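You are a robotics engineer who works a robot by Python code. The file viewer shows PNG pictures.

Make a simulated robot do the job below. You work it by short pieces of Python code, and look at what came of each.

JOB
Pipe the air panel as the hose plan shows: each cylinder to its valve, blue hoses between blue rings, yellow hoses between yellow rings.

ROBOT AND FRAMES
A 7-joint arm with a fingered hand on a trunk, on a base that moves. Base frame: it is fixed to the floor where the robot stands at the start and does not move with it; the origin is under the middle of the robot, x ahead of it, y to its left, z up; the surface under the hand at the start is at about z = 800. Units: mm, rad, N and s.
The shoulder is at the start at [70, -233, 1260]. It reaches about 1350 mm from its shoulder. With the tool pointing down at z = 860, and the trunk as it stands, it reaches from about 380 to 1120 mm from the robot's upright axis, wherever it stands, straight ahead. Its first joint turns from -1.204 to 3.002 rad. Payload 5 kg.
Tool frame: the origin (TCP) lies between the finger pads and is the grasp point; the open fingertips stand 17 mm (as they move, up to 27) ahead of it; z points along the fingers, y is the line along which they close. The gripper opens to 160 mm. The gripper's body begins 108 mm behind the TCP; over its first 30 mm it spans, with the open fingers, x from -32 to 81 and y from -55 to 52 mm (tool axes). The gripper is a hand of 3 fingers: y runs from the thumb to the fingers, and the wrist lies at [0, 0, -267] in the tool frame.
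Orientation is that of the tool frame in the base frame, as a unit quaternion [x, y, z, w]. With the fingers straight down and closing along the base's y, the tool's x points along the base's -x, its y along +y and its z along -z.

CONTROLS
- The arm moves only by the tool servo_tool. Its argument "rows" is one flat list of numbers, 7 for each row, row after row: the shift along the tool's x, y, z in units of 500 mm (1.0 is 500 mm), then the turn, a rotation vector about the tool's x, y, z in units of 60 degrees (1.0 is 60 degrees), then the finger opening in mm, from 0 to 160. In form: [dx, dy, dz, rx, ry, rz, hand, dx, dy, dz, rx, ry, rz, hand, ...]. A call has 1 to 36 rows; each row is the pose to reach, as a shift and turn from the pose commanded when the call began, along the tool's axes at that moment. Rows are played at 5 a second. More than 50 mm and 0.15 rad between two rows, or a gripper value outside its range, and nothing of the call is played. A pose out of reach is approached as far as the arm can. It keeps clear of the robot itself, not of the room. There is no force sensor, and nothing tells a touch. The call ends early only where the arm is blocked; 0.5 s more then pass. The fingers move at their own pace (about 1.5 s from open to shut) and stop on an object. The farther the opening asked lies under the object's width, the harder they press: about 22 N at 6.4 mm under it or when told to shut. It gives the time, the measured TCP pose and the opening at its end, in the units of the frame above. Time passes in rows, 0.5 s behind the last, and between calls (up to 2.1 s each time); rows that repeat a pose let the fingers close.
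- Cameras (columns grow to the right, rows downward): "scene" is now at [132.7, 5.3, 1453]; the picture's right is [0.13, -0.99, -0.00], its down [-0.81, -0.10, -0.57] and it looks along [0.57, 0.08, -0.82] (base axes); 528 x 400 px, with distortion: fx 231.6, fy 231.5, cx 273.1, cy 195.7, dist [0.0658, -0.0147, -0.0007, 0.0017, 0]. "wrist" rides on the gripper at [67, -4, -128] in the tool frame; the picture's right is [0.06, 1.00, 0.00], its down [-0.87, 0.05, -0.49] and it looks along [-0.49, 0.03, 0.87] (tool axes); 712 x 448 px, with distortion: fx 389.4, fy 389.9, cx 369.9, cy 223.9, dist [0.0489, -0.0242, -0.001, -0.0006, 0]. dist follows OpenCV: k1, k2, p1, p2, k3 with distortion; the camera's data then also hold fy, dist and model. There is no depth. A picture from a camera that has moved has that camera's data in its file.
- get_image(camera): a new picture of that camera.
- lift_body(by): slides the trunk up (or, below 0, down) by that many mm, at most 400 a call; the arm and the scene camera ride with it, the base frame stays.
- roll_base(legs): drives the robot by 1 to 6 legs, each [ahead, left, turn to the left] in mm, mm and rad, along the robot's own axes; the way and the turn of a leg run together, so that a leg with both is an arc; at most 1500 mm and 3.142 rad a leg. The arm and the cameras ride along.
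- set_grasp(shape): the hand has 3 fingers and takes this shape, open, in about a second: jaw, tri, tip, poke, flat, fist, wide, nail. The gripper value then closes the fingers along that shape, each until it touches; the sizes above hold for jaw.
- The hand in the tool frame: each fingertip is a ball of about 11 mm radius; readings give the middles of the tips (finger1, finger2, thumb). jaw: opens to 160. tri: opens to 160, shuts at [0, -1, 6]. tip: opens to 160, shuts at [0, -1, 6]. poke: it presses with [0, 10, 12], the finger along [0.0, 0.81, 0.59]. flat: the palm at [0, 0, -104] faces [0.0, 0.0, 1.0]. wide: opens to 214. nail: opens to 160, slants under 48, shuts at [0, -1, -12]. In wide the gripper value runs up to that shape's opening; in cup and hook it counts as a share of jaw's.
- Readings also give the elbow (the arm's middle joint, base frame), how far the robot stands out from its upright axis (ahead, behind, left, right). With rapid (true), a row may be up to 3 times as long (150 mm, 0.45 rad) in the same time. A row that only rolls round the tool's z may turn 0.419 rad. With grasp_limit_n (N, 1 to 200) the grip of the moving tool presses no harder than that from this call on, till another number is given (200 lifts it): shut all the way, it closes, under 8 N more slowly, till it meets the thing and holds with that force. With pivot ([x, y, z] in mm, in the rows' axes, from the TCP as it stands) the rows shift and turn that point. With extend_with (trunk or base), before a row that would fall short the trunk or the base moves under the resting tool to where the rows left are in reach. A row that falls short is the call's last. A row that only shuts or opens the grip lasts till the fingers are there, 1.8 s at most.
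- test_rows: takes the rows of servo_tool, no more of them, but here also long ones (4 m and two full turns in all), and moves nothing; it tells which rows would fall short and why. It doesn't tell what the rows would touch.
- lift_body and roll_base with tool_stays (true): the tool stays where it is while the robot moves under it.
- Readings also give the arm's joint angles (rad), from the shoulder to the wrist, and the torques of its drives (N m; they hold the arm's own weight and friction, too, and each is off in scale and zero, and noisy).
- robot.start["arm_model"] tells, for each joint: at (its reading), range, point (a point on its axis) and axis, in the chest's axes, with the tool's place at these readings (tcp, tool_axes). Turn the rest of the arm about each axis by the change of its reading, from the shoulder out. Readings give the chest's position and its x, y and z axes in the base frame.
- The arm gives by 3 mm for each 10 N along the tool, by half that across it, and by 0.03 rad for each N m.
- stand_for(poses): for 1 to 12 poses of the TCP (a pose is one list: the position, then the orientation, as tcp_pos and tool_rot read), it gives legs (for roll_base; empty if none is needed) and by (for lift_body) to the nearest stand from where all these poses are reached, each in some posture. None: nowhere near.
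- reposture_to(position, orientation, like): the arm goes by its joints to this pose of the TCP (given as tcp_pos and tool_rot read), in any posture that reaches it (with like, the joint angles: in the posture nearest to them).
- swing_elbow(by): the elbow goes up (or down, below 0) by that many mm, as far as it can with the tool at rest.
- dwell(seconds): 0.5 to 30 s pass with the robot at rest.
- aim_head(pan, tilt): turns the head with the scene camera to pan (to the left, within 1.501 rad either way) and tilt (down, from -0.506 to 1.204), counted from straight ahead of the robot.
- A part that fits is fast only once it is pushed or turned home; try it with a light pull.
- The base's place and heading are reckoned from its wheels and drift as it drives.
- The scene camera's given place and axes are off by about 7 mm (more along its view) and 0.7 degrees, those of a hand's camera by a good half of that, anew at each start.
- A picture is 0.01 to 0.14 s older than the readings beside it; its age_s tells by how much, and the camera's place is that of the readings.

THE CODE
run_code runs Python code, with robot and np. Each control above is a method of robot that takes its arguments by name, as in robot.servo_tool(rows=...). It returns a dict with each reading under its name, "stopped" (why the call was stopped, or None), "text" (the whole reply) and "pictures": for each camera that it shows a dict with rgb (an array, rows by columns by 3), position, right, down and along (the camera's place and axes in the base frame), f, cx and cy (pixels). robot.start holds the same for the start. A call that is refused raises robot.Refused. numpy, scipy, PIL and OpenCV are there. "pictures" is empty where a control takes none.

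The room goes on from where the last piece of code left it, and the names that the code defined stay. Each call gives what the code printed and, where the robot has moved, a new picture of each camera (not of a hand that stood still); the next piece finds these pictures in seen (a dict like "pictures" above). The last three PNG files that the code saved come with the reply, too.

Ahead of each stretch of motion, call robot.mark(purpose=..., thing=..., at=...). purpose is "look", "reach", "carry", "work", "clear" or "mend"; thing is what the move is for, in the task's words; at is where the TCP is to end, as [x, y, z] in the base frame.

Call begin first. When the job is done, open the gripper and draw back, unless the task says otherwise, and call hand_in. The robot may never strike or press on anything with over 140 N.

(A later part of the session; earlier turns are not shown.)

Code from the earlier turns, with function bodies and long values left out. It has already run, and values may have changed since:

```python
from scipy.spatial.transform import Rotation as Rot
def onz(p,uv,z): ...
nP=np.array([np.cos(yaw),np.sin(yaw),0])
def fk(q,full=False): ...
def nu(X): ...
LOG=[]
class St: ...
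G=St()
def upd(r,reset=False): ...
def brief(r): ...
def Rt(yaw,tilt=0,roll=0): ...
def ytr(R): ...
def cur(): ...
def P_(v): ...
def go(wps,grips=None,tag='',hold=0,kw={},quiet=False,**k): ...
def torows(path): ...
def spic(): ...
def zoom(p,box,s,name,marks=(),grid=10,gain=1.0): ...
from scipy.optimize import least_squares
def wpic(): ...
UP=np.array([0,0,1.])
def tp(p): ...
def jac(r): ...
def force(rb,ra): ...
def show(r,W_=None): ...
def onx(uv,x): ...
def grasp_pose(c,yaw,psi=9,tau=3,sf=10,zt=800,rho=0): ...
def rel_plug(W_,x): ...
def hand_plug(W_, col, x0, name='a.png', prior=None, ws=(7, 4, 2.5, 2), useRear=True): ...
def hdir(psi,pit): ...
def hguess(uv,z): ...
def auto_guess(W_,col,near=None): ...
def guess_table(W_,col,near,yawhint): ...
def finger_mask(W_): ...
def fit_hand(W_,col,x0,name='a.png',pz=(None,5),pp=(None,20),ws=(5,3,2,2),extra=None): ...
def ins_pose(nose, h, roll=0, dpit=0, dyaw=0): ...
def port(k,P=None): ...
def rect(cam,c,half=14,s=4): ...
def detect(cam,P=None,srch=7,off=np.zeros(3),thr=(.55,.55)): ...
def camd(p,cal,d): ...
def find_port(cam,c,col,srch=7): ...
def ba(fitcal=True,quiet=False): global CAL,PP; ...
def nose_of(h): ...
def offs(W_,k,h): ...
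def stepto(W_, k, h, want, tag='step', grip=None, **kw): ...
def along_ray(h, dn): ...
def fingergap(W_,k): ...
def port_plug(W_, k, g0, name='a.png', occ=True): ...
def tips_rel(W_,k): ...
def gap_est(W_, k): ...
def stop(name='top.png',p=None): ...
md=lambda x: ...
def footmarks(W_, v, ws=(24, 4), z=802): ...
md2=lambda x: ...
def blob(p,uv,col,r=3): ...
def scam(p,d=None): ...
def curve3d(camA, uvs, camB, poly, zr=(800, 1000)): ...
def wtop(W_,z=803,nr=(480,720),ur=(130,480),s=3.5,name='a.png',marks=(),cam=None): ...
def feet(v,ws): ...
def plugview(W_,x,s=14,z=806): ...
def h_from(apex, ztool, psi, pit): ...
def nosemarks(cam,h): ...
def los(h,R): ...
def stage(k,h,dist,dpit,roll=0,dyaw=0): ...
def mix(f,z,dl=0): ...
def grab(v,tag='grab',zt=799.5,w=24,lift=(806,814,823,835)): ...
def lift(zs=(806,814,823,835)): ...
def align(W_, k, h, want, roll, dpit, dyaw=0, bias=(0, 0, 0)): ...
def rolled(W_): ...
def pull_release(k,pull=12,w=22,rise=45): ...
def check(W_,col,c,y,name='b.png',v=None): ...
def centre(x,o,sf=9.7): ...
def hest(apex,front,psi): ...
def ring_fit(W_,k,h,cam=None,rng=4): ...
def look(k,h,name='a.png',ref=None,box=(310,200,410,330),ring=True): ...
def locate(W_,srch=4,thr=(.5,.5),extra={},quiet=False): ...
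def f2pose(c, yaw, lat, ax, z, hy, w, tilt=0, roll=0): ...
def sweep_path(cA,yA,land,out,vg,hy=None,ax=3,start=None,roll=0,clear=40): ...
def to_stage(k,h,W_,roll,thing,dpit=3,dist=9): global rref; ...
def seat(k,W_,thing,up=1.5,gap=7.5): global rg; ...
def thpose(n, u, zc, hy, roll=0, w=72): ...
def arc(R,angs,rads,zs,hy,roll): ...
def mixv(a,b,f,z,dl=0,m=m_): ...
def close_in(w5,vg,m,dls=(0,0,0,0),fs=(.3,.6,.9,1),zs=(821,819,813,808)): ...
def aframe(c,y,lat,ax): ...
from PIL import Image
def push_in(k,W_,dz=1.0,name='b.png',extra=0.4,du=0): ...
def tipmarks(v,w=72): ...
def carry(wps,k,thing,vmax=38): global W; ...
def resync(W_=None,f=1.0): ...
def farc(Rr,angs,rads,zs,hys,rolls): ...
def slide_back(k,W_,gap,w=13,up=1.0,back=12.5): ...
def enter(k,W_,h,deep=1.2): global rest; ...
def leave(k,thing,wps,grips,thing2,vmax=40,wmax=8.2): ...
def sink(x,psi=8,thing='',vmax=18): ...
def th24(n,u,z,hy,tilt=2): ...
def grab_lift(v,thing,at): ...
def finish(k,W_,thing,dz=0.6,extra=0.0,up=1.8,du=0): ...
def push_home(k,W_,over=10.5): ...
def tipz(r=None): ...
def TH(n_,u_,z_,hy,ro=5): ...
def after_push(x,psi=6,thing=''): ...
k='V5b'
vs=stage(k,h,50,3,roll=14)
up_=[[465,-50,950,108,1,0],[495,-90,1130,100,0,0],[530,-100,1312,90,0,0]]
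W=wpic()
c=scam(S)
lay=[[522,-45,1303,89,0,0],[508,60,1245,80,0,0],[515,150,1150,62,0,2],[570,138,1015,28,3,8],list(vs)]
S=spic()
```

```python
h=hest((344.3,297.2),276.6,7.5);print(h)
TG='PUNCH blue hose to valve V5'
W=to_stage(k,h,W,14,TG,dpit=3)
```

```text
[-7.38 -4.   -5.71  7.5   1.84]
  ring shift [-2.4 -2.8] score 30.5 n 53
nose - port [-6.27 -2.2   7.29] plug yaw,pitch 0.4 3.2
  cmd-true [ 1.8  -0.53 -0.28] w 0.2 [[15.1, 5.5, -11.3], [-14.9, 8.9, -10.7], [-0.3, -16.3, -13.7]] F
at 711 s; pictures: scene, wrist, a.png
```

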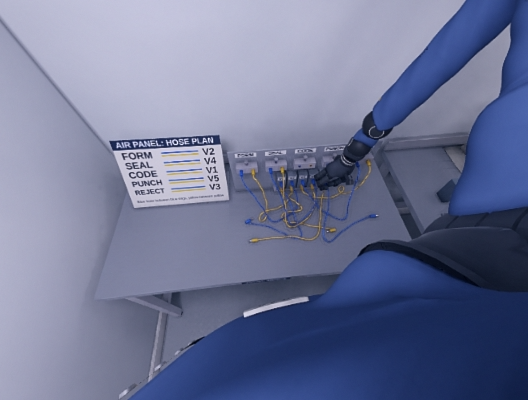

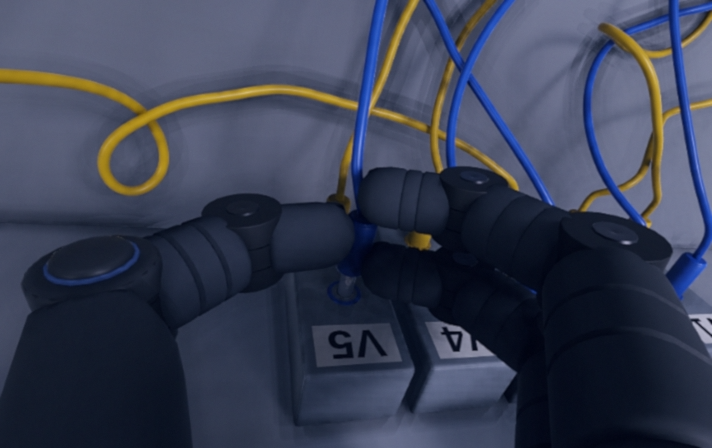

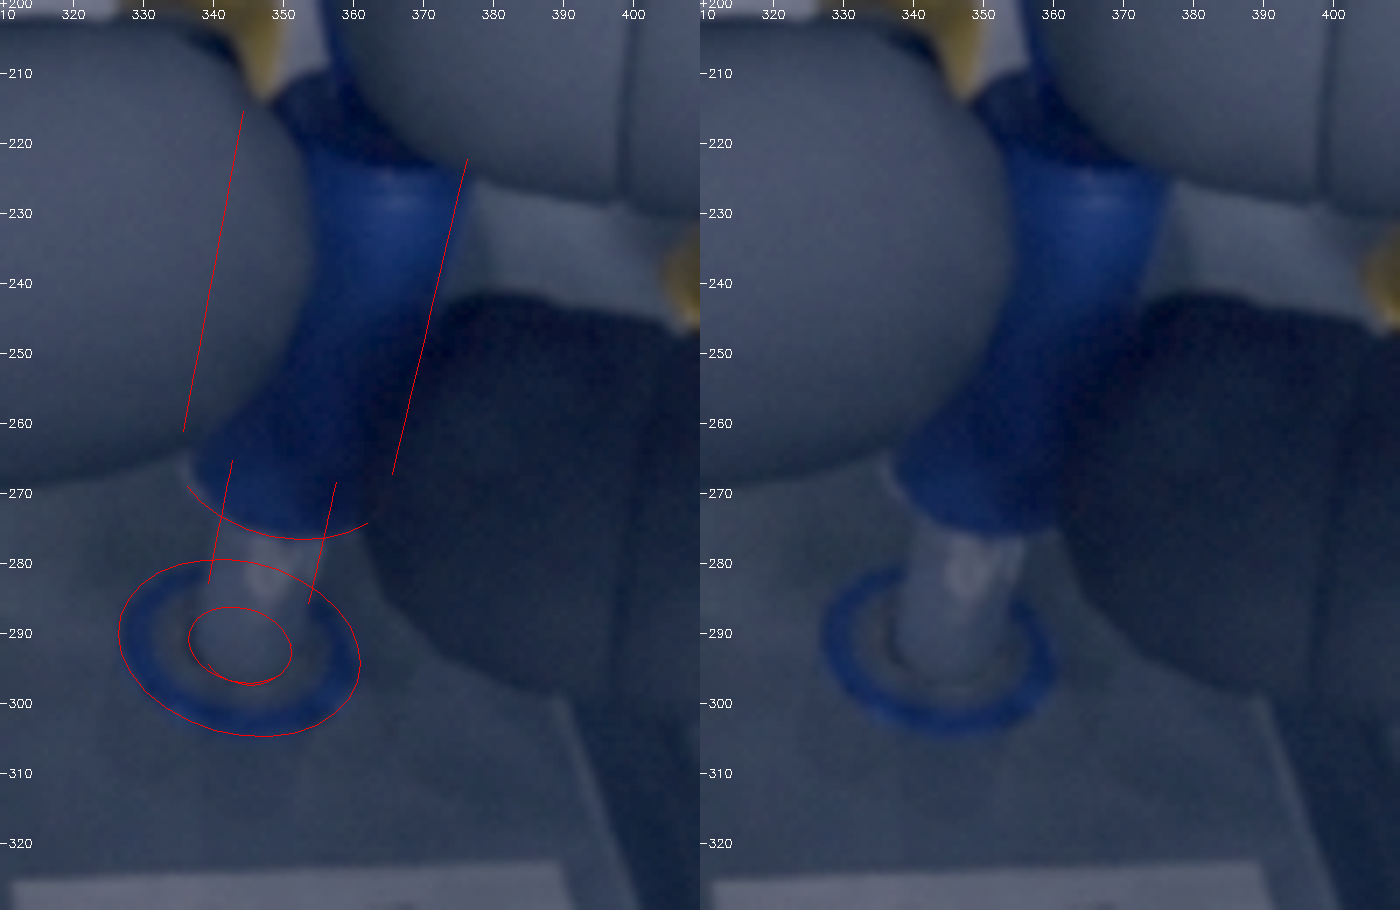

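```python
W=enter(k,W,h,deep=0.5)
```

```text
ring shift [-2.2 -3.2] score 29.9 n 50
nose - port [-4.46 -2.27  6.89] plug yaw,pitch 0.6 3.2
  cmd-true [ 7.61  1.95 -7.5 ] w 0.2 [[15.1, 5.5, -11.3], [-14.9, 8.9, -10.7], [-0.3, -16.3, -13.7]] F [ 3.39  3.87 -9.16]
  tips to face [44.4, 15.5, 24.8]
at 713 s; pictures: scene, wrist, a.png
```

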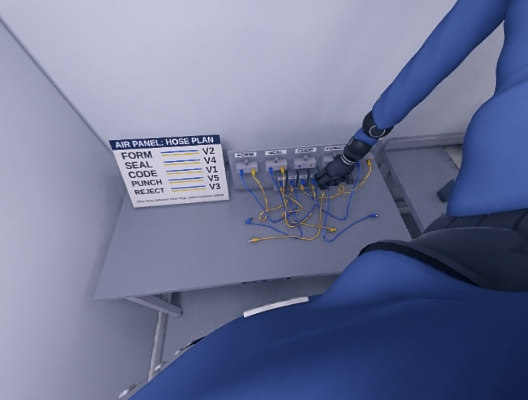

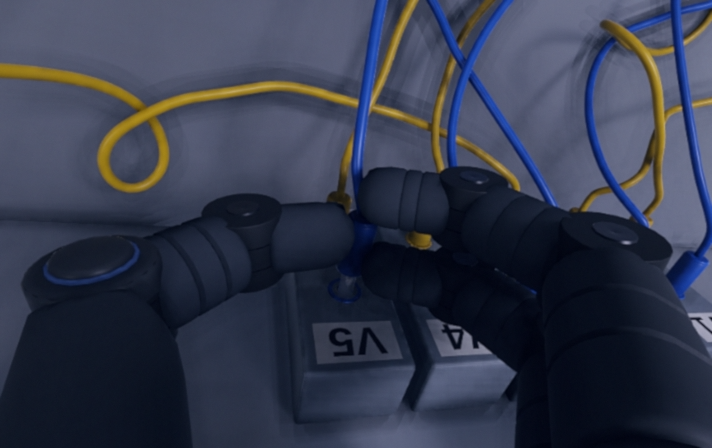

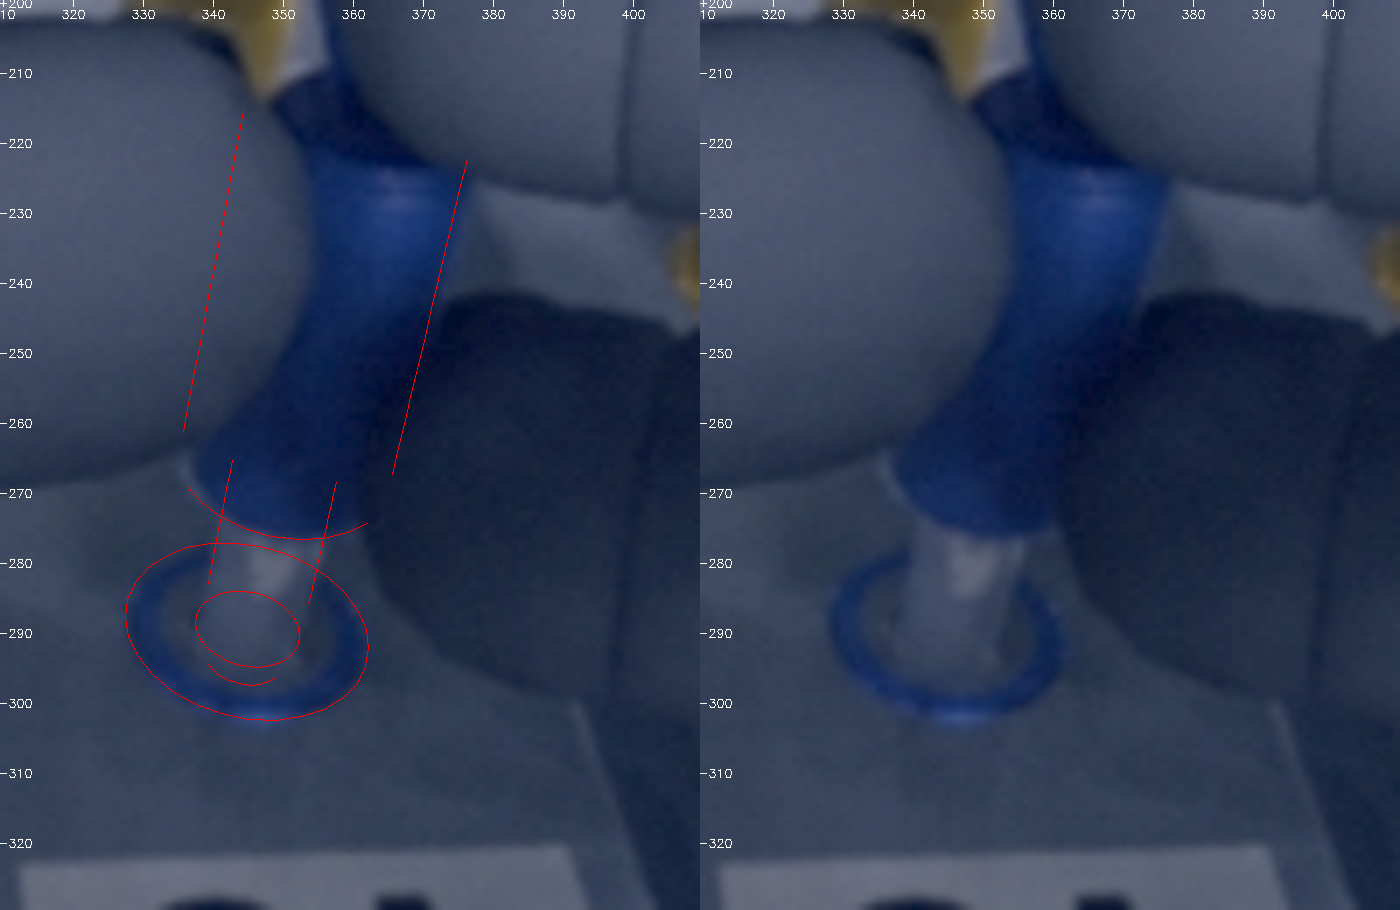

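```python
for i,(tag,r_) in enumerate(LOG):
    p_=nu(np.array(r_['tcp_pos']))
    if p_[0]>655 and p_[2]<930 and p_[1]<270:
        y_=ytr(Rot.from_quat(r_['tool_rot']).as_matrix());print(i,tag,p_.round(1),y_.round(1),r_['gripper_width'])
print(cur(),port('V5b'),port('V4b'),tp(W))
Image.fromarray(np.clip(255*(W['rgb']/255.)**.55,0,255).astype(np.uint8)[150:380,280:620]).resize((1360,920),Image.BICUBIC).save('a.png')
S=spic();zoom(S,(290,130,390,210),10,'b.png',gain=1.3)
```

```text
84 carry [668.2 259.  851.2] [ 1.3  6.5 -0.2] 0.5
85 step [676.5 257.4 842.1] [ 1.2  6.7 -0.1] 0.4
86 push [682.1 257.4 841.8] [ 1.3  6.8 -0.2] 0.5
87 push [683.2 257.5 844.3] [ 1.2  6.7 -0.3] 0.4
88 slide back [668.5 258.  838.5] [ 1.2  6.8 -0.2] 13.0
89 regrip [666.  257.9 838.3] [ 1.2  6.5 -0.2] 0.1
90 push [674.8 258.8 839.6] [ 1.4  6.5 -0.1] 0.1
91 pull [672.4 258.7 839.9] [ 1.4  6.5 -0.1] 0.1
92 release [662.2 257.1 884.8] [ 1.4  6.5 -0.1] 25.0
115 stage [672.7 209.  848.7] [ 4.3  7.5 13.5] 0.7
116 step [677.8 212.  840.9] [ 4.3  7.5 13.5] 0.3
117 push [684.6 212.1 841.6] [ 4.3  7.6 13.4] 0.1
118 slide back [674.8 210.8 839.3] [ 4.3  7.7 13.4] 13.6
119 push home [675.7 212.8 840. ] [ 4.2  7.2 13.6] 0.0
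120 release [662.3 212.  885.4] [ 4.2  7.4 13.6] 20.1
140 stage [669.8 260.7 885.9] [ 3.6  7.9 -0.2] 0.1
141 step [675.3 259.6 879.6] [ 3.5  7.9 -0.2] 0.1
142 in [677.4 259.6 880. ] [ 3.3  7.8 -0.3] 0.1
143 push [683.9 259.8 881.7] [ 3.2  7.6 -0.3] 0.1
144 slide back [664.7 259.9 876.1] [ 3.3  7.8 -0.3] 13.5
145 push home [674.8 259.7 876.7] [ 3.3  7.7 -0.3] 0.2
146 release [661.5 258.6 921.7] [ 3.2  7.8 -0.4] 22.2
181 stage [669.8 163.1 850.5] [ 9.1  7.  13.1] 0.4
182 step [674.7 163.4 841.7] [ 9.1  7.  13.1] 0.4
183 push [686.1 165.  843.6] [ 9.1  6.8 13.2] 0.3
184 slide back [663.7 165.6 838.8] [ 9.1  6.8 13.2] 13.6
185 push home [674.6 166.4 839.2] [ 9.2  6.8 13.2] 0.0
186 release [659.7 165.7 883.7] [ 9.1  7.  13.1] 21.8
205 stage [668.3 211.5 884. ] [ 6.4  7.1 13.3] 1.0
206 step [676.7 213.7 880.6] [ 6.2  7.1 13.3] 1.0
207 push [685.5 212.4 880.5] [ 6.2  7.1 13.3] 1.0
208 slide back [665.3 212.3 877.7] [ 6.4  7.2 13.3] 12.7
209 push home [674.3 212.6 876.3] [ 6.3  7.  13.4] 0.1
210 release [658.8 213.9 923.9] [ 6.4  7.2 13.2] 20.8
239 stage [670.5 114.7 849.5] [ 5.4  6.  13.2] 0.3
240 step [674.5 116.1 839.6] [ 5.4  6.  13.2] 0.3
241 push [683.9 118.  842.1] [ 5.4  5.8 13.2] 0.3
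242 slide back [664.4 115.4 836.5] [ 5.4  6.  13.2] 12.8
243 push home [676.5 116.6 836.5] [ 5.5  5.9 13.2] 0.2
244 release [660.3 115.1 884.9] [ 5.5  6.  13.2] 20.4
255 stage [671.8 161.8 886. ] [ 4.8  3.6 13.4] 0.2
256 step [677.2 163.  880.1] [ 4.7  3.6 13.4] 0.2
257 push [684.5 164.8 880.2] [ 4.7  3.6 13.4] 0.2
258 slide back [664.4 164.2 876.7] [ 4.7  3.6 13.4] 12.7
259 push home [676.2 162.8 876.3] [ 4.7  3.6 13.4] 0.1
260 push home [676.7 162.9 876.3] [ 4.7  3.6 13.4] 0.1
261 release [664.  167.7 921.3] [ 4.7  3.8 13.5] 21.7
286 stage [670.1 116.1 885.5] [ 9.8  7.1 13.2] 0.2
287 step [671.7 115.6 885.6] [ 9.8  6.9 13. ] 0.2
[679.08 117.12 880.17   9.25   6.74  13.22] [709.33 113.88 887.72] [708.64 161.88 887.72] [670.71 114.24 886.49   9.84   6.94  13.13]
at 714 s; pictures: a.png, b.png
```

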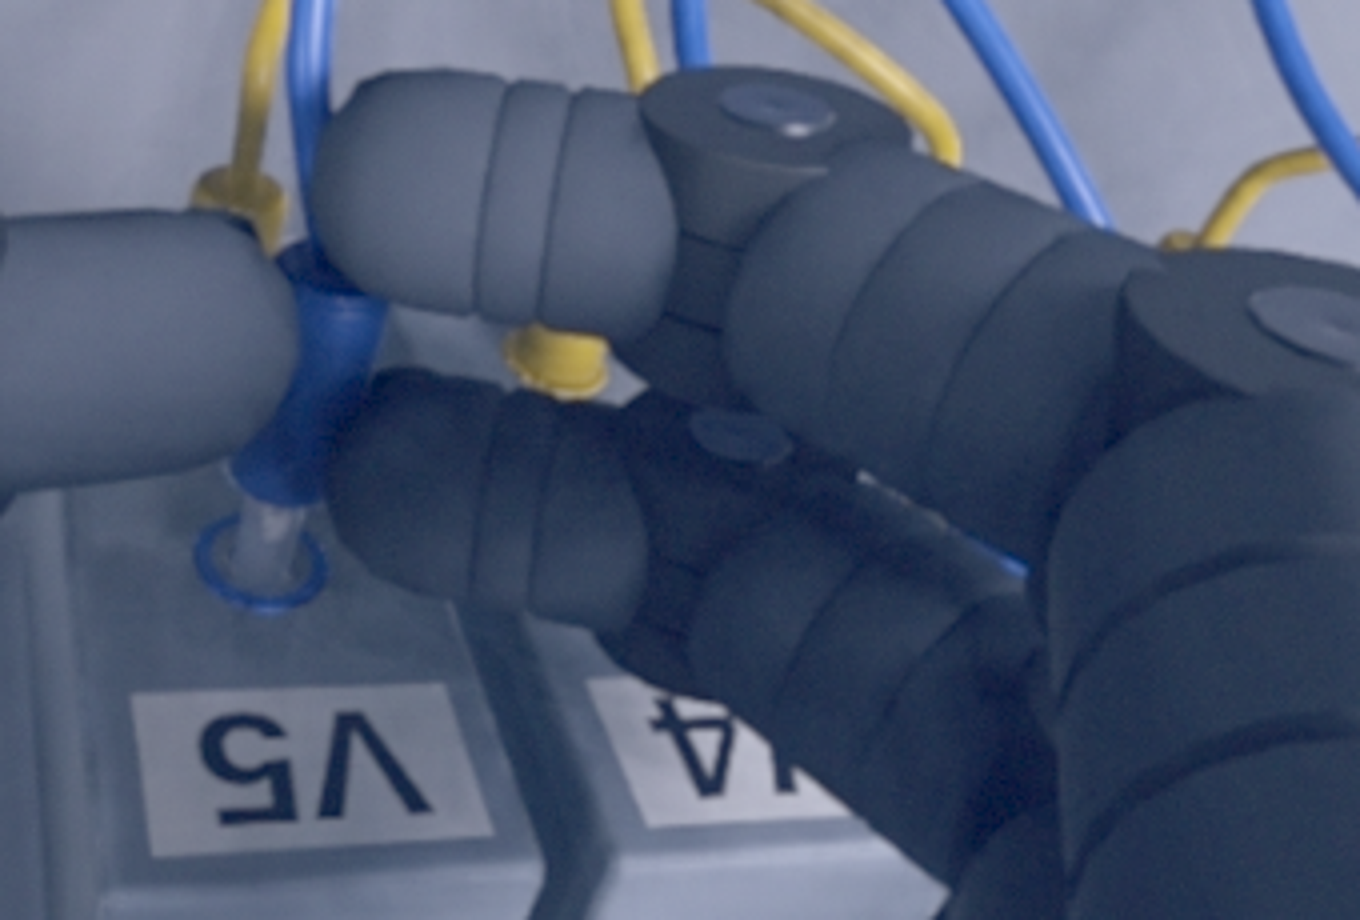

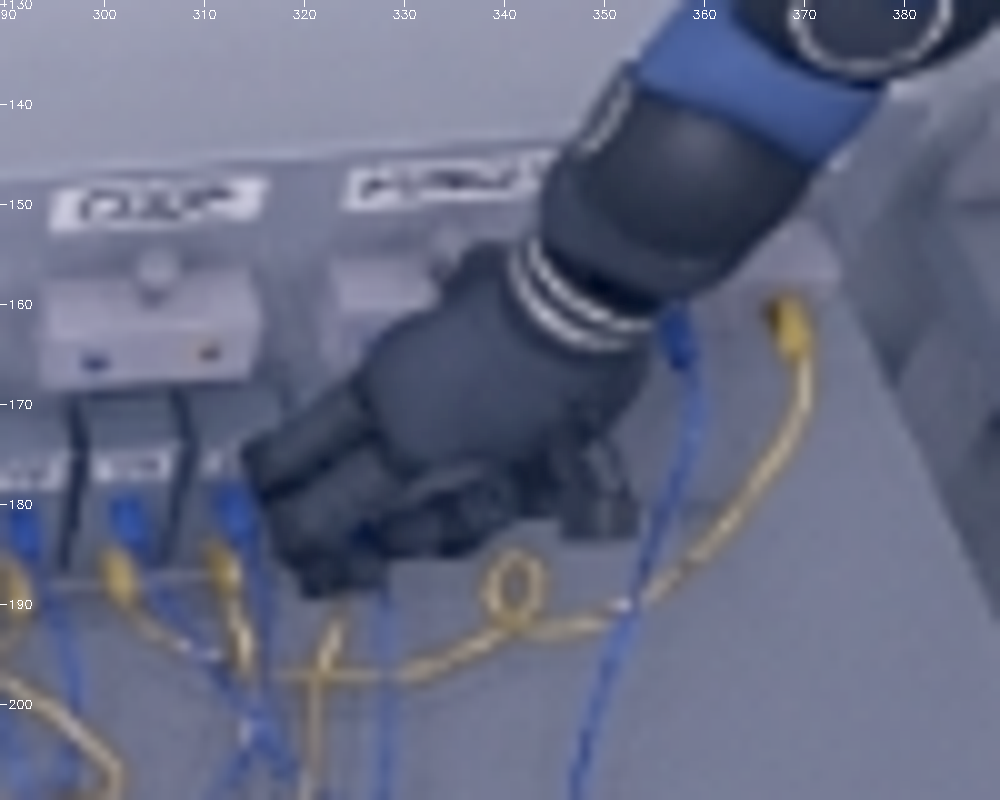

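```python
for i in (239,240,285,286,287):
    r_=LOG[i][1];print(i,LOG[i][0],r_['joint angles'],r_['joint torques'],nu(np.array(r_['elbow'])).round(0))
print(LOG[287][1]['text'])
print([ (j['range']) for j in robot.start['arm_model']['joints']] if 'joints' in robot.start['arm_model'] else robot.start['arm_model'])
print(robot.test_rows(rows=torows([np.r_[cur()+[8,0,-2,0,0,0],0]]))['text'])
```

```text
239 stage [1.36, 1.269, -2.124, 1.845, -0.614, -0.147, 0.702] [24.99, 9.23, 14.86, -2.74, 1.09, 0.56, -0.43] [ 452. -230. 1482.]
240 step [1.347, 1.253, -2.121, 1.822, -0.604, -0.141, 0.7] [29.09, 12.02, 13.51, -1.39, 1.38, 0.64, -0.46] [ 460. -224. 1480.]
285 carry [-1.114, 1.967, 0.237, 2.025, -0.405, -0.138, 0.773] [25.0, 19.25, 11.77, -5.63, 1.15, 0.57, -0.41] [ 478. -211. 1598.]
286 stage [-1.152, 2.292, -0.009, 1.932, -0.047, -0.044, 0.948] [32.68, 16.64, 7.28, -6.79, 1.23, 0.53, -0.39] [ 573.  -77. 1645.]
287 step [-1.145, 2.328, -0.047, 1.934, -0.005, -0.04, 0.969] [34.59, 14.5, 5.41, -5.44, 1.44, 0.32, -0.18] [ 585.  -65. 1652.]
t: 711.6
tcp_pos: [672.4, -111.7, 885.6]
tool_rot: [0.088, 0.988, 0.108, 0.069]
gripper_width: 0.2
shape: nail
fingertips: [[15.1, 5.5, -11.3], [-14.9, 8.9, -10.7], [-0.3, -16.3, -13.7]]
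joint angles: [-1.145, 2.328, -0.047, 1.934, -0.005, -0.04, 0.969]
joint torques: [34.59, 14.5, 5.41, -5.44, 1.44, 0.32, -0.18]
elbow: [531.1, -253.7, 1652.2]
out of reach, approached as far as the arm can: row 2 (row 2: joint 1 at its end (1 is at the shoulder); short by 6.0 mm and 0.0 rad)
joints allow a turn about the tool's z of: [2.094, -3.84]
trunk travel left (down, up): [-920.0, 20.0]
robot x, y, heading: [94.8, 394.3, -0.003]
stands out: [610.0, 280.0, 280.0, 745.0]
chest position: [101.8, 384.1, 1528.3]
chest axes: [[1.0, -0.0026, -0.004], [0.0026, 1.0, 0.0051], [0.004, -0.0051, 1.0]]
head pan, tilt: [-0.419, 0.979]
{'at': [2.1951, 0.49864, -1.82125, 1.89089, -1.46102, 0.53023, 1.35246], 'range': [[-1.15192, 2.96706], [-0.40143, 2.56563], [-2.56563, 2.56563], [0.03491, 2.51327], [-1.46608, 1.46608], [-2.00713, 2.00713], [-3.00197, 3.00197]], 'point': [[64.5, -141.4, 1.3], [64.5, -229.3, 1.5], [184.1, -309.6, 88.8], [483.0, -464.9, 295.1], [629.4, -65.6, 273.3], [676.5, -76.4, 192.4], [677.0, -76.7, 137.4]], 'axis': [[0.0, -1.0, 0.0031], [0.5881, -0.0025, -0.8088], [0.7102, -0.4767, 0.518], [-0.4739, 0.2203, 0.8526], [0.8379, -0.1848, 0.5135], [0.2171, 0.9761, -0.0031], [0.0082, -0.005, -1.0]], 'slides': [False, False, False, False, False, False, False], 'tcp': [678.7, -77.7, -74.3], 'tool_axes': [[-1.0, 0.0004, -0.0082], [0.0005, 1.0, -0.005], [0.0082, -0.005, -1.0]]}
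would fall short: row 1 (row 1: joint 1 at its end (1 is at the shoulder); short by 4.0 mm and 0.0 rad; another posture of the arm reaches the last pose; with extend_with the robot looks for a place from which the rows are in reach)
fingertips at the last pose, as now bent (base frame): [[663.0, -108.0, 896.0], [693.0, -110.0, 899.0], [674.0, -132.0, 894.0]]
at 714 s; pictures: scene, wrist
```

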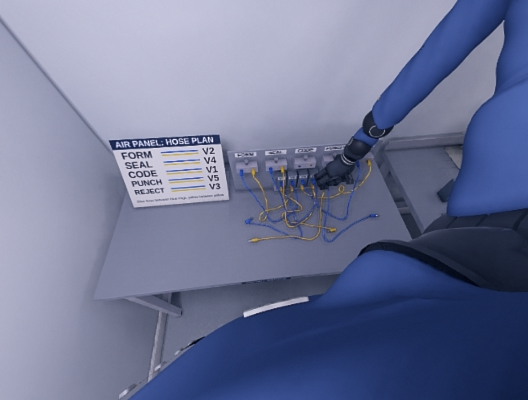

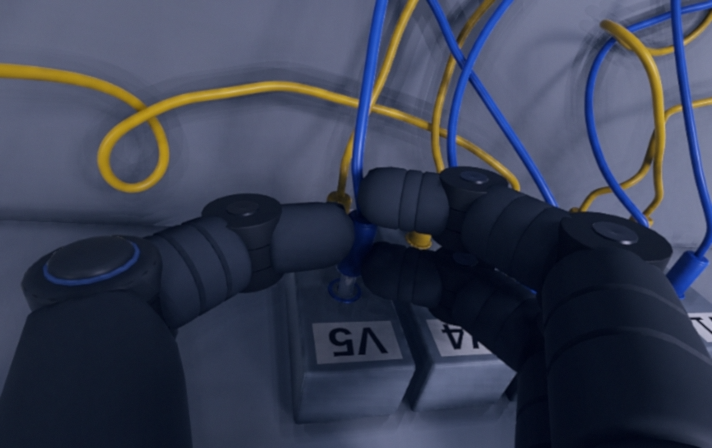

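```python
q_=np.array(G.r['joint angles']);ch=np.array(G.r['chest position']);Rc=np.array(G.r['chest axes']).T
def self_motion(v,dz,q):
    # list of solutions along the self-motion, by fixing q3
    c=ch+[0,0,dz];out=[]
    pt=Rc.T@(P_(v)-c);Rt_=Rc.T@Rt(*v[3:6])
    for q3 in np.arange(-.6,1.3,.2):
        def res(x):
            qq=np.r_[x[:2],q3,x[2:]];p_,R_=fk(qq)[:2]
            return np.r_[(p_-pt)/100,Rot.from_matrix(R_.T@Rt_).as_rotvec()]
        s=least_squares(res,np.r_[q[:2],q[3:]])
        out.append(np.r_[s.x[:2],q3,s.x[2:],np.abs(s.fun).max()])
    return np.array(out)
for dz in (0,-60,-120):
    print(dz);print(self_motion(np.array([688,117,879,9.25,6.7,13.2]),dz,q_).round(2))
```

```text
0
[[-1.4   2.94 -0.6   1.85  0.81 -0.14  1.38  0.  ]
 [-1.29  2.75 -0.4   1.86  0.53 -0.06  1.25  0.  ]
 [-1.21  2.53 -0.2   1.87  0.25 -0.01  1.11  0.  ]
 [-1.19  2.32  0.    1.88 -0.02 -0.    0.98  0.  ]
 [-1.21  2.15  0.2   1.87 -0.24 -0.01  0.87  0.  ]
 [-1.29  2.03  0.4   1.87 -0.41 -0.04  0.79  0.  ]
 [-1.4   1.95  0.6   1.86 -0.53 -0.06  0.73  0.  ]
 [-1.54  1.89  0.8   1.86 -0.61 -0.08  0.69  0.  ]
 [-1.68  1.86  1.    1.85 -0.68 -0.1   0.66  0.  ]
 [-1.84  1.84  1.2   1.85 -0.74 -0.12  0.63  0.  ]]
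-60
[[-1.27  2.92 -0.6   1.93  0.76 -0.08  1.33  0.  ]
 [-1.15  2.71 -0.4   1.94  0.45 -0.01  1.21  0.  ]
 [-1.06  2.47 -0.2   1.95  0.13  0.02  1.07  0.  ]
 [-1.03  2.25  0.    1.95 -0.16  0.02  0.95  0.  ]
 [-1.06  2.08  0.2   1.95 -0.39  0.    0.85  0.  ]
 [-1.15  1.96  0.4   1.94 -0.54 -0.03  0.79  0.  ]
 [-1.27  1.88  0.6   1.93 -0.65 -0.05  0.74  0.  ]
 [-1.41  1.83  0.8   1.93 -0.73 -0.07  0.71  0.  ]
 [-1.57  1.8   1.    1.93 -0.79 -0.09  0.69  0.  ]
 [-1.73  1.79  1.2   1.92 -0.84 -0.1   0.67  0.  ]]
-120
[[-1.13  2.89 -0.6   2.    0.69 -0.    1.29  0.  ]
 [-1.    2.67 -0.4   2.01  0.36  0.05  1.18  0.  ]
 [-0.9   2.42 -0.2   2.02  0.01  0.07  1.05  0.  ]
 [-0.87  2.18  0.    2.01 -0.31  0.06  0.93  0.  ]
 [-0.9   2.01  0.2   2.01 -0.54  0.03  0.85  0.  ]
 [-1.    1.9   0.4   2.   -0.69 -0.    0.79  0.  ]
 [-1.13  1.83  0.6   1.99 -0.79 -0.03  0.76  0.  ]
 [-1.28  1.79  0.8   1.99 -0.86 -0.05  0.74  0.  ]
 [-1.44  1.76  1.    1.99 -0.91 -0.06  0.72  0.  ]
 [-1.61  1.74  1.2   1.98 -0.95 -0.07  0.71  0.  ]]
at 714 s; pictures: none, as the robot has not moved
```

```python
G.cp=G.p.copy();y_=ytr(G.R);print(y_,G.ytr)
robot.mark(purpose='mend',thing=TG,at=list(G.p-nP*11+UP*7))
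r=go([cur()+[-11,-2,7,0,0,0]],[0],'back',vmax=10)
r=robot.lift_body(by=-100,tool_stays=True);upd(r);LOG.append(('trunk',r));brief(r);print(r['text'][:600])
print(nu(G.p-G.cp),ytr(G.R)-G.ytr)
W=look(k,h,'a.png',ring=False)
```

```text
[ 9.81  6.92 13.03] [ 9.25  6.74 13.22]
t 715.3 nuz [660.53 113.75 893.8 ] ytr [ 9.82  7.03 13.04] w 0.2 tips [[15.1, 5.5, -11.3], [-14.9, 8.9, -10.7], [-0.3, -16.3, -13.7]] stopped None
   q [-1.124, 2.272, -0.017, 1.962, -0.066, -0.056, 0.934] tau [32.27, 15.51, 7.4, -6.59, 1.52, 0.44, -0.42] elbow [ 563.1  -87.8 1651.7] trunk [-920.0, 20.0]
   err nuz [-0.2   0.11  1.2 ] ang [ 0.58  0.29 -0.18]
t 717.3 nuz [660.91 113.89 895.7 ] ytr [ 9.82  7.03 13.04] w 0.2 tips [[15.1, 5.5, -11.3], [-14.9, 8.9, -10.7], [-0.3, -16.3, -13.7]] stopped None
   q [-0.862, 2.279, -0.133, 2.073, -0.147, 0.005, 0.958] tau [29.63, 24.21, 8.44, -6.84, 1.38, 0.59, -0.28] elbow [ 524.21 -102.93 1639.9 ] trunk [-820.0, 120.0]
t: 717.3
tcp_pos: [661.6, -109.8, 895.7]
tool_rot: [0.088, 0.988, 0.108, 0.07]
gripper_width: 0.2
shape: nail
fingertips: [[15.1, 5.5, -11.3], [-14.9, 8.9, -10.7], [-0.3, -16.3, -13.7]]
joint angles: [-0.862, 2.279, -0.133, 2.073, -0.147, 0.005, 0.958]
joint torques: [29.63, 24.21, 8.44, -6.84, 1.38, 0.59, -0.28]
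elbow: [461.2, -269.6, 1639.9]
trunk travel left (down, up): [-820.0, 120.0]
robot x, y, heading: [94.8, 394.3, -0.001]
stands out: [599.0, 280.0, 280.0, 769.0]
chest position: [98.8, 385.0, 1432.2]
chest axes: [[1.0, -0.0025, -0.0034], [0.0025, 1.0, 0.0055], [0.0034, -0.0055, 1.0]]
h
[0.18 0.24 3.1 ] [ 0.58  0.29 -0.18]
nose - port [-15.16  -4.12  13.32] plug yaw,pitch 0.5 3.3
  cmd-true [-0.03  0.32 -1.47] w 0.2 [[15.1, 5.5, -11.3], [-14.9, 8.9, -10.7], [-0.3, -16.3, -13.7]] F
at 717 s; pictures: scene, wrist, a.png
```

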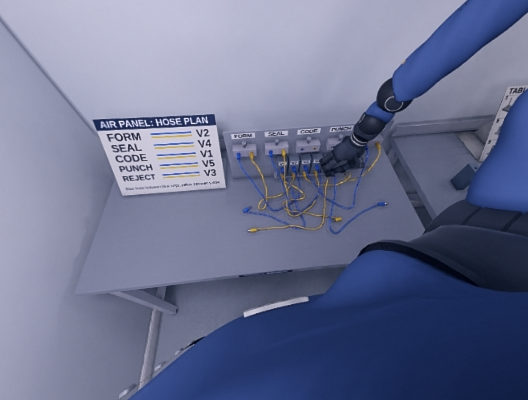

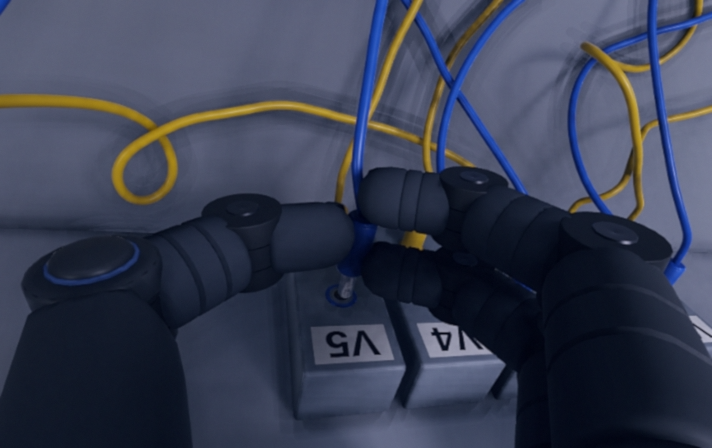

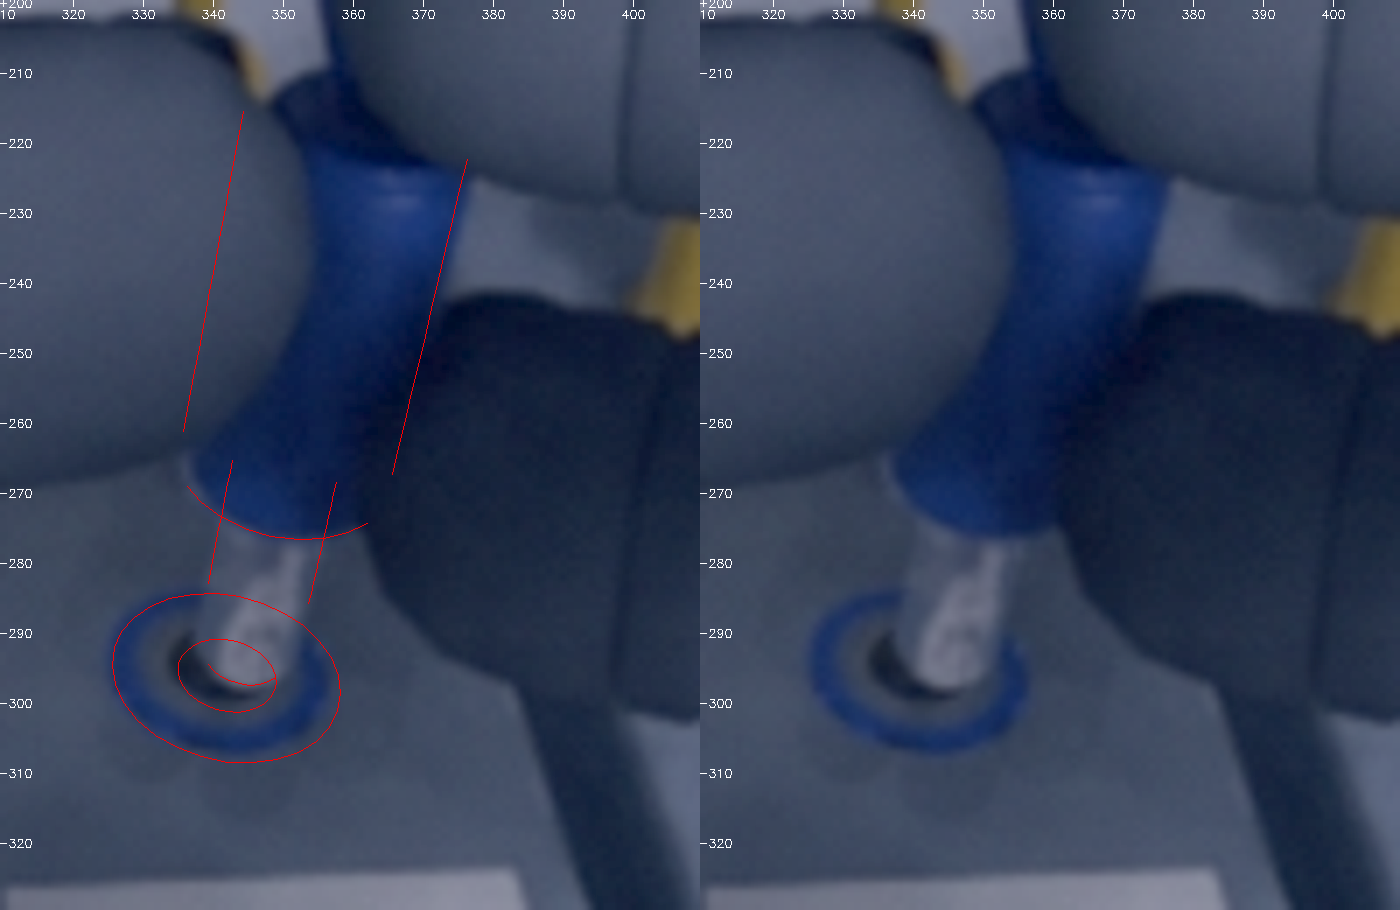

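```python
G.cp=G.cp+UP*1.9
h=hest((344.6,297.5),276.6,7.5)
print(robot.test_rows(rows=torows([np.r_[688,117,877,cur()[3:],0]]))['text'][:200])
W=look(k,h,None)
W=to_stage(k,h,W,14,TG,dpit=3);print(G.r['joint angles'])
```

```text
every row is in reach
fingertips at the last pose, as now bent (base frame): [[672.0, -110.0, 887.0], [702.0, -112.0, 891.0], [683.0, -134.0, 885.0]]
  ring shift [-1.  -1.4] score 36.9 n 51
nose - port [-14.88  -3.6   14.12] plug yaw,pitch 0.4 3.7
  cmd-true [-0.39 -0.13 -0.1 ] w 0.2 [[15.1, 5.5, -11.3], [-14.9, 8.9, -10.7], [-0.3, -16.3, -13.7]] F 
  ring shift [-4.   0.6] score 32.8 n 52
nose - port [-5.52 -1.65  5.24] plug yaw,pitch 0.4 3.0
  cmd-true [-0.5  -0.08  0.83] w 0.2 [[15.1, 5.5, -11.3], [-14.9, 8.9, -10.7], [-0.3, -16.3, -13.7]] F 
[-0.895, 2.29, -0.105, 2.044, -0.154, 0.023, 0.97]
at 718 s; pictures: scene, wrist, a.png
```

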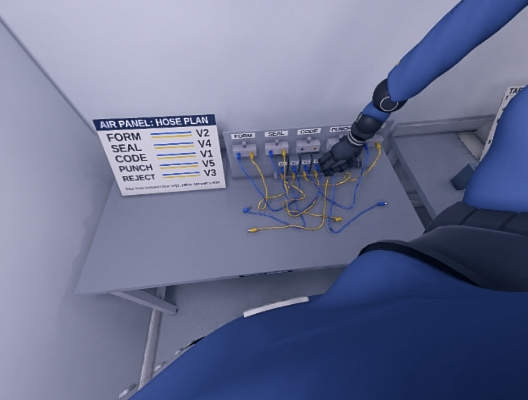

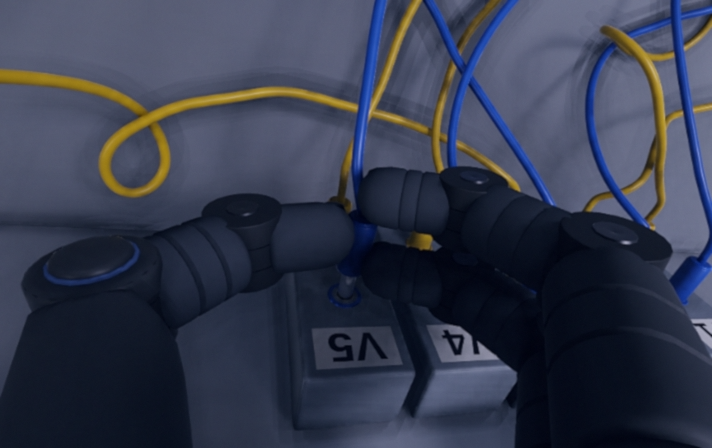

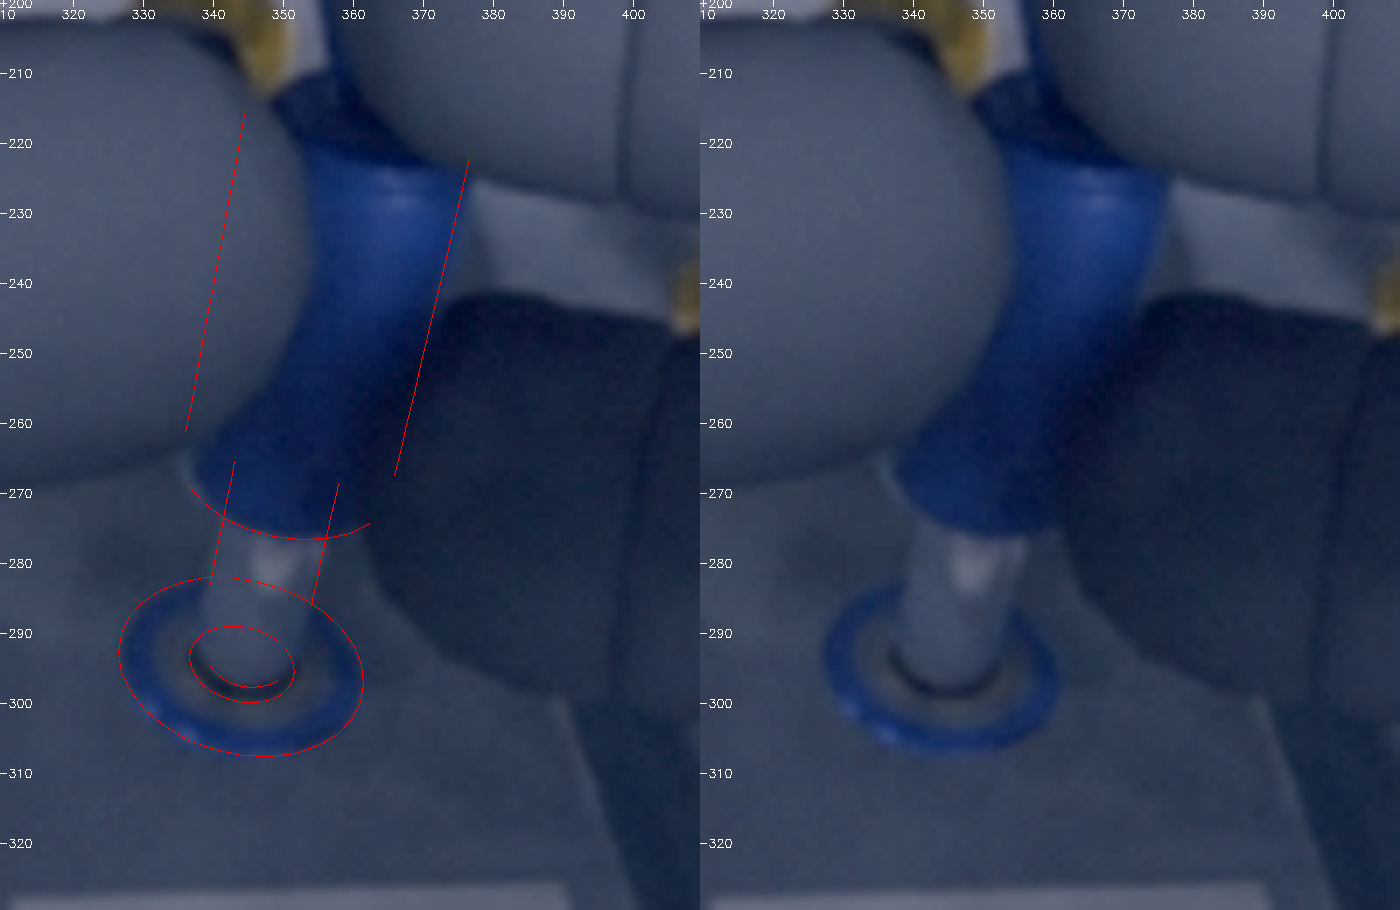

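```python
W=enter(k,W,h,deep=0.5)
```

```text
ring shift [-0.2 -3. ] score 29.6 n 55
nose - port [ 1.01  0.33 -0.6 ] plug yaw,pitch 0.4 2.9
  cmd-true [-0.16 -0.3   1.02] w 0.2 [[15.1, 5.5, -11.3], [-14.9, 8.9, -10.7], [-0.3, -16.3, -13.7]] F [-1.52  0.5  -1.31]
  tips to face [38.8, 9.8, 19.3]
at 719 s; pictures: scene, wrist, a.png
```

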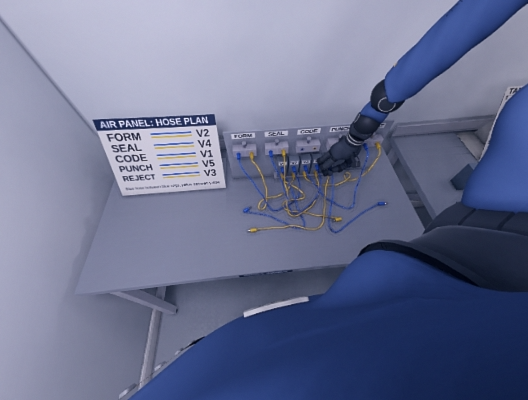

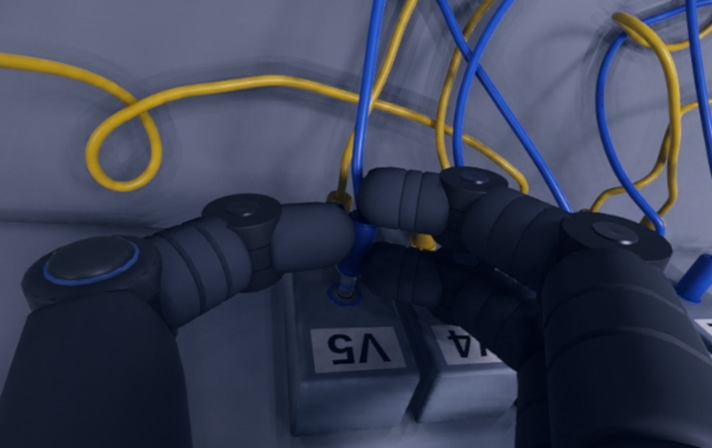

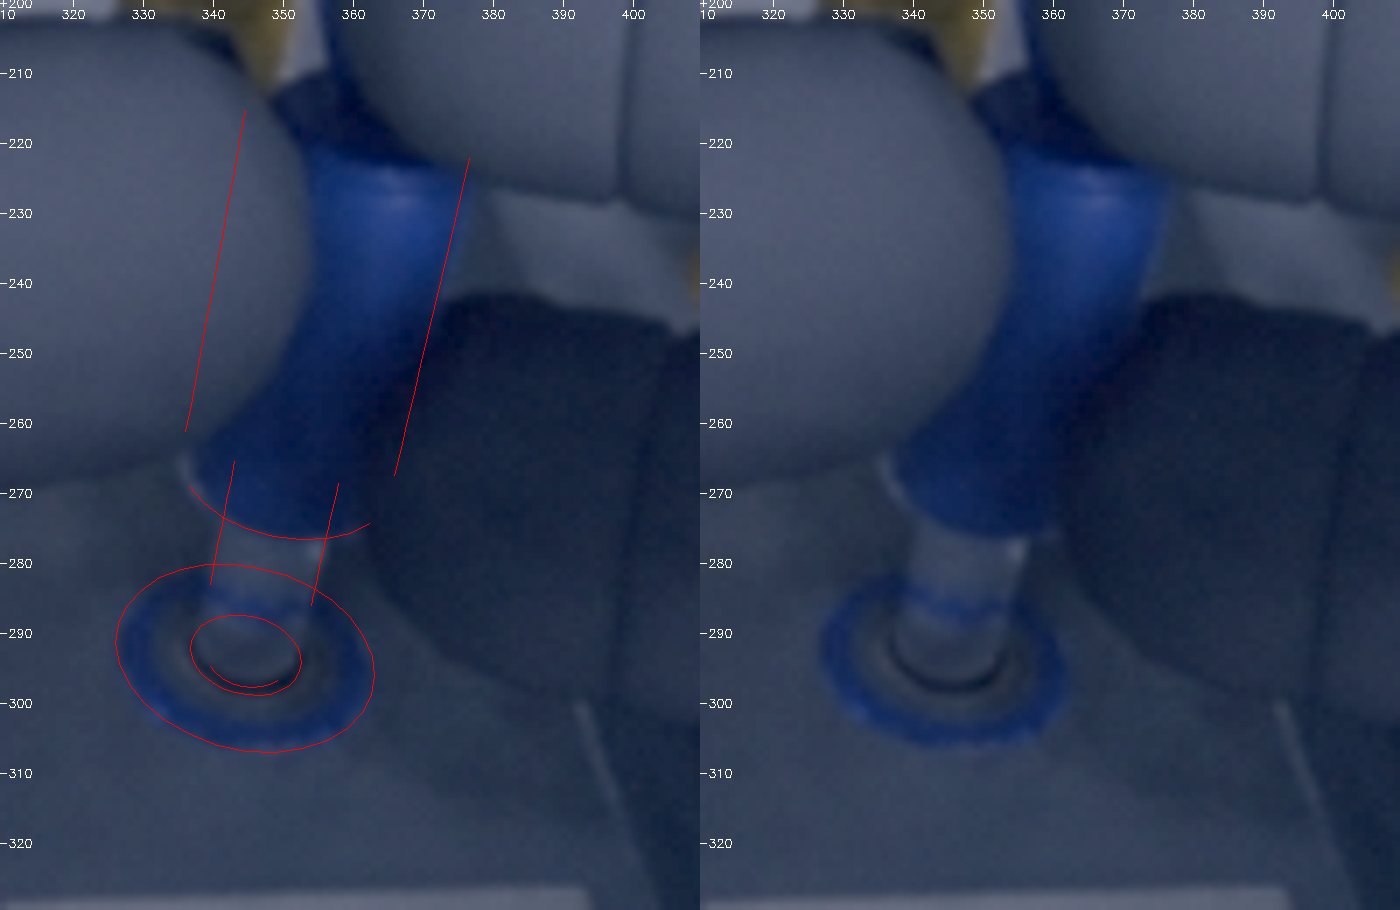

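```python
W=finish(k,W,TG,dz=0.7,extra=-0.7,du=-0.2);print(G.r['joint angles'])
```

```text
tips rel port [[-48.9, 4.3, 3.2], [-19.9, 12.0, 6.5], [-30.4, -15.1, 2.3]]
push in 10.5
  ring shift [ 2.  -1.2] score 18.6 n 24
nose - port [ 9.36 -0.2  -0.48] plug yaw,pitch 0.4 2.9
  cmd-true [ 2.03 -0.11  1.55] w 0.1 [[15.1, 5.5, -11.3], [-14.9, 8.9, -10.7], [-0.3, -16.3, -13.7]] F [-4.33  0.27 -7.3 ]
gap -1.4
  tips rel port [[-40.6, 3.7, 3.4], [-11.6, 11.4, 6.6], [-22.0, -15.6, 2.5]]
  tips rel port [[-40.6, 3.7, 3.4], [-11.6, 11.4, 6.6], [-22.0, -15.6, 2.5]]
hole px [349.9 277.7] sleeve front 276
  tips rel port [[-40.6, 3.7, 3.4], [-11.6, 11.4, 6.6], [-22.0, -15.6, 2.5]]
slide -22.7 -2.3 -4.3 yaw -1.3 spring 2.2
nose - port [-11.32  -2.72  -3.44] plug yaw,pitch -0.8 2.9
  cmd-true [-0.07  0.43 -0.2 ] w 13.0 [[15.6, 16.8, -12.1], [-14.8, 17.3, -11.5], [0.1, -19.1, -14.0]] F [-0.43 -0.32  0.98]
V5b gap [ 6.73  1.82 -1.76  0.42 -0.67] rms 0.77 n 35
  tips rel port [[-63.3, 12.9, 3.7], [-33.4, 17.2, 6.4], [-43.1, -20.3, -0.9]]
  tips rel port [[-63.3, 12.9, 3.7], [-33.4, 17.2, 6.4], [-43.1, -20.3, -0.9]]
push 19.2
nose - port [ 1.99 -2.32 -6.24] plug yaw,pitch -0.9 2.8
  cmd-true [ 5.77 -0.08  2.88] w 0.2 [[14.9, 5.6, -11.2], [-15.4, 11.8, -10.6], [-0.3, -7.7, -13.6]] F [-16.94   2.62  -0.66]
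-1.2
  tips rel port [[-47.7, 2.9, -2.4], [-18.6, 12.6, 1.5], [-31.0, -8.7, -1.5]]
[-0.925, 2.283, -0.08, 2.018, -0.159, 0.03, 0.99]
at 724 s; pictures: scene, wrist, c.png, b.png, a.png
```

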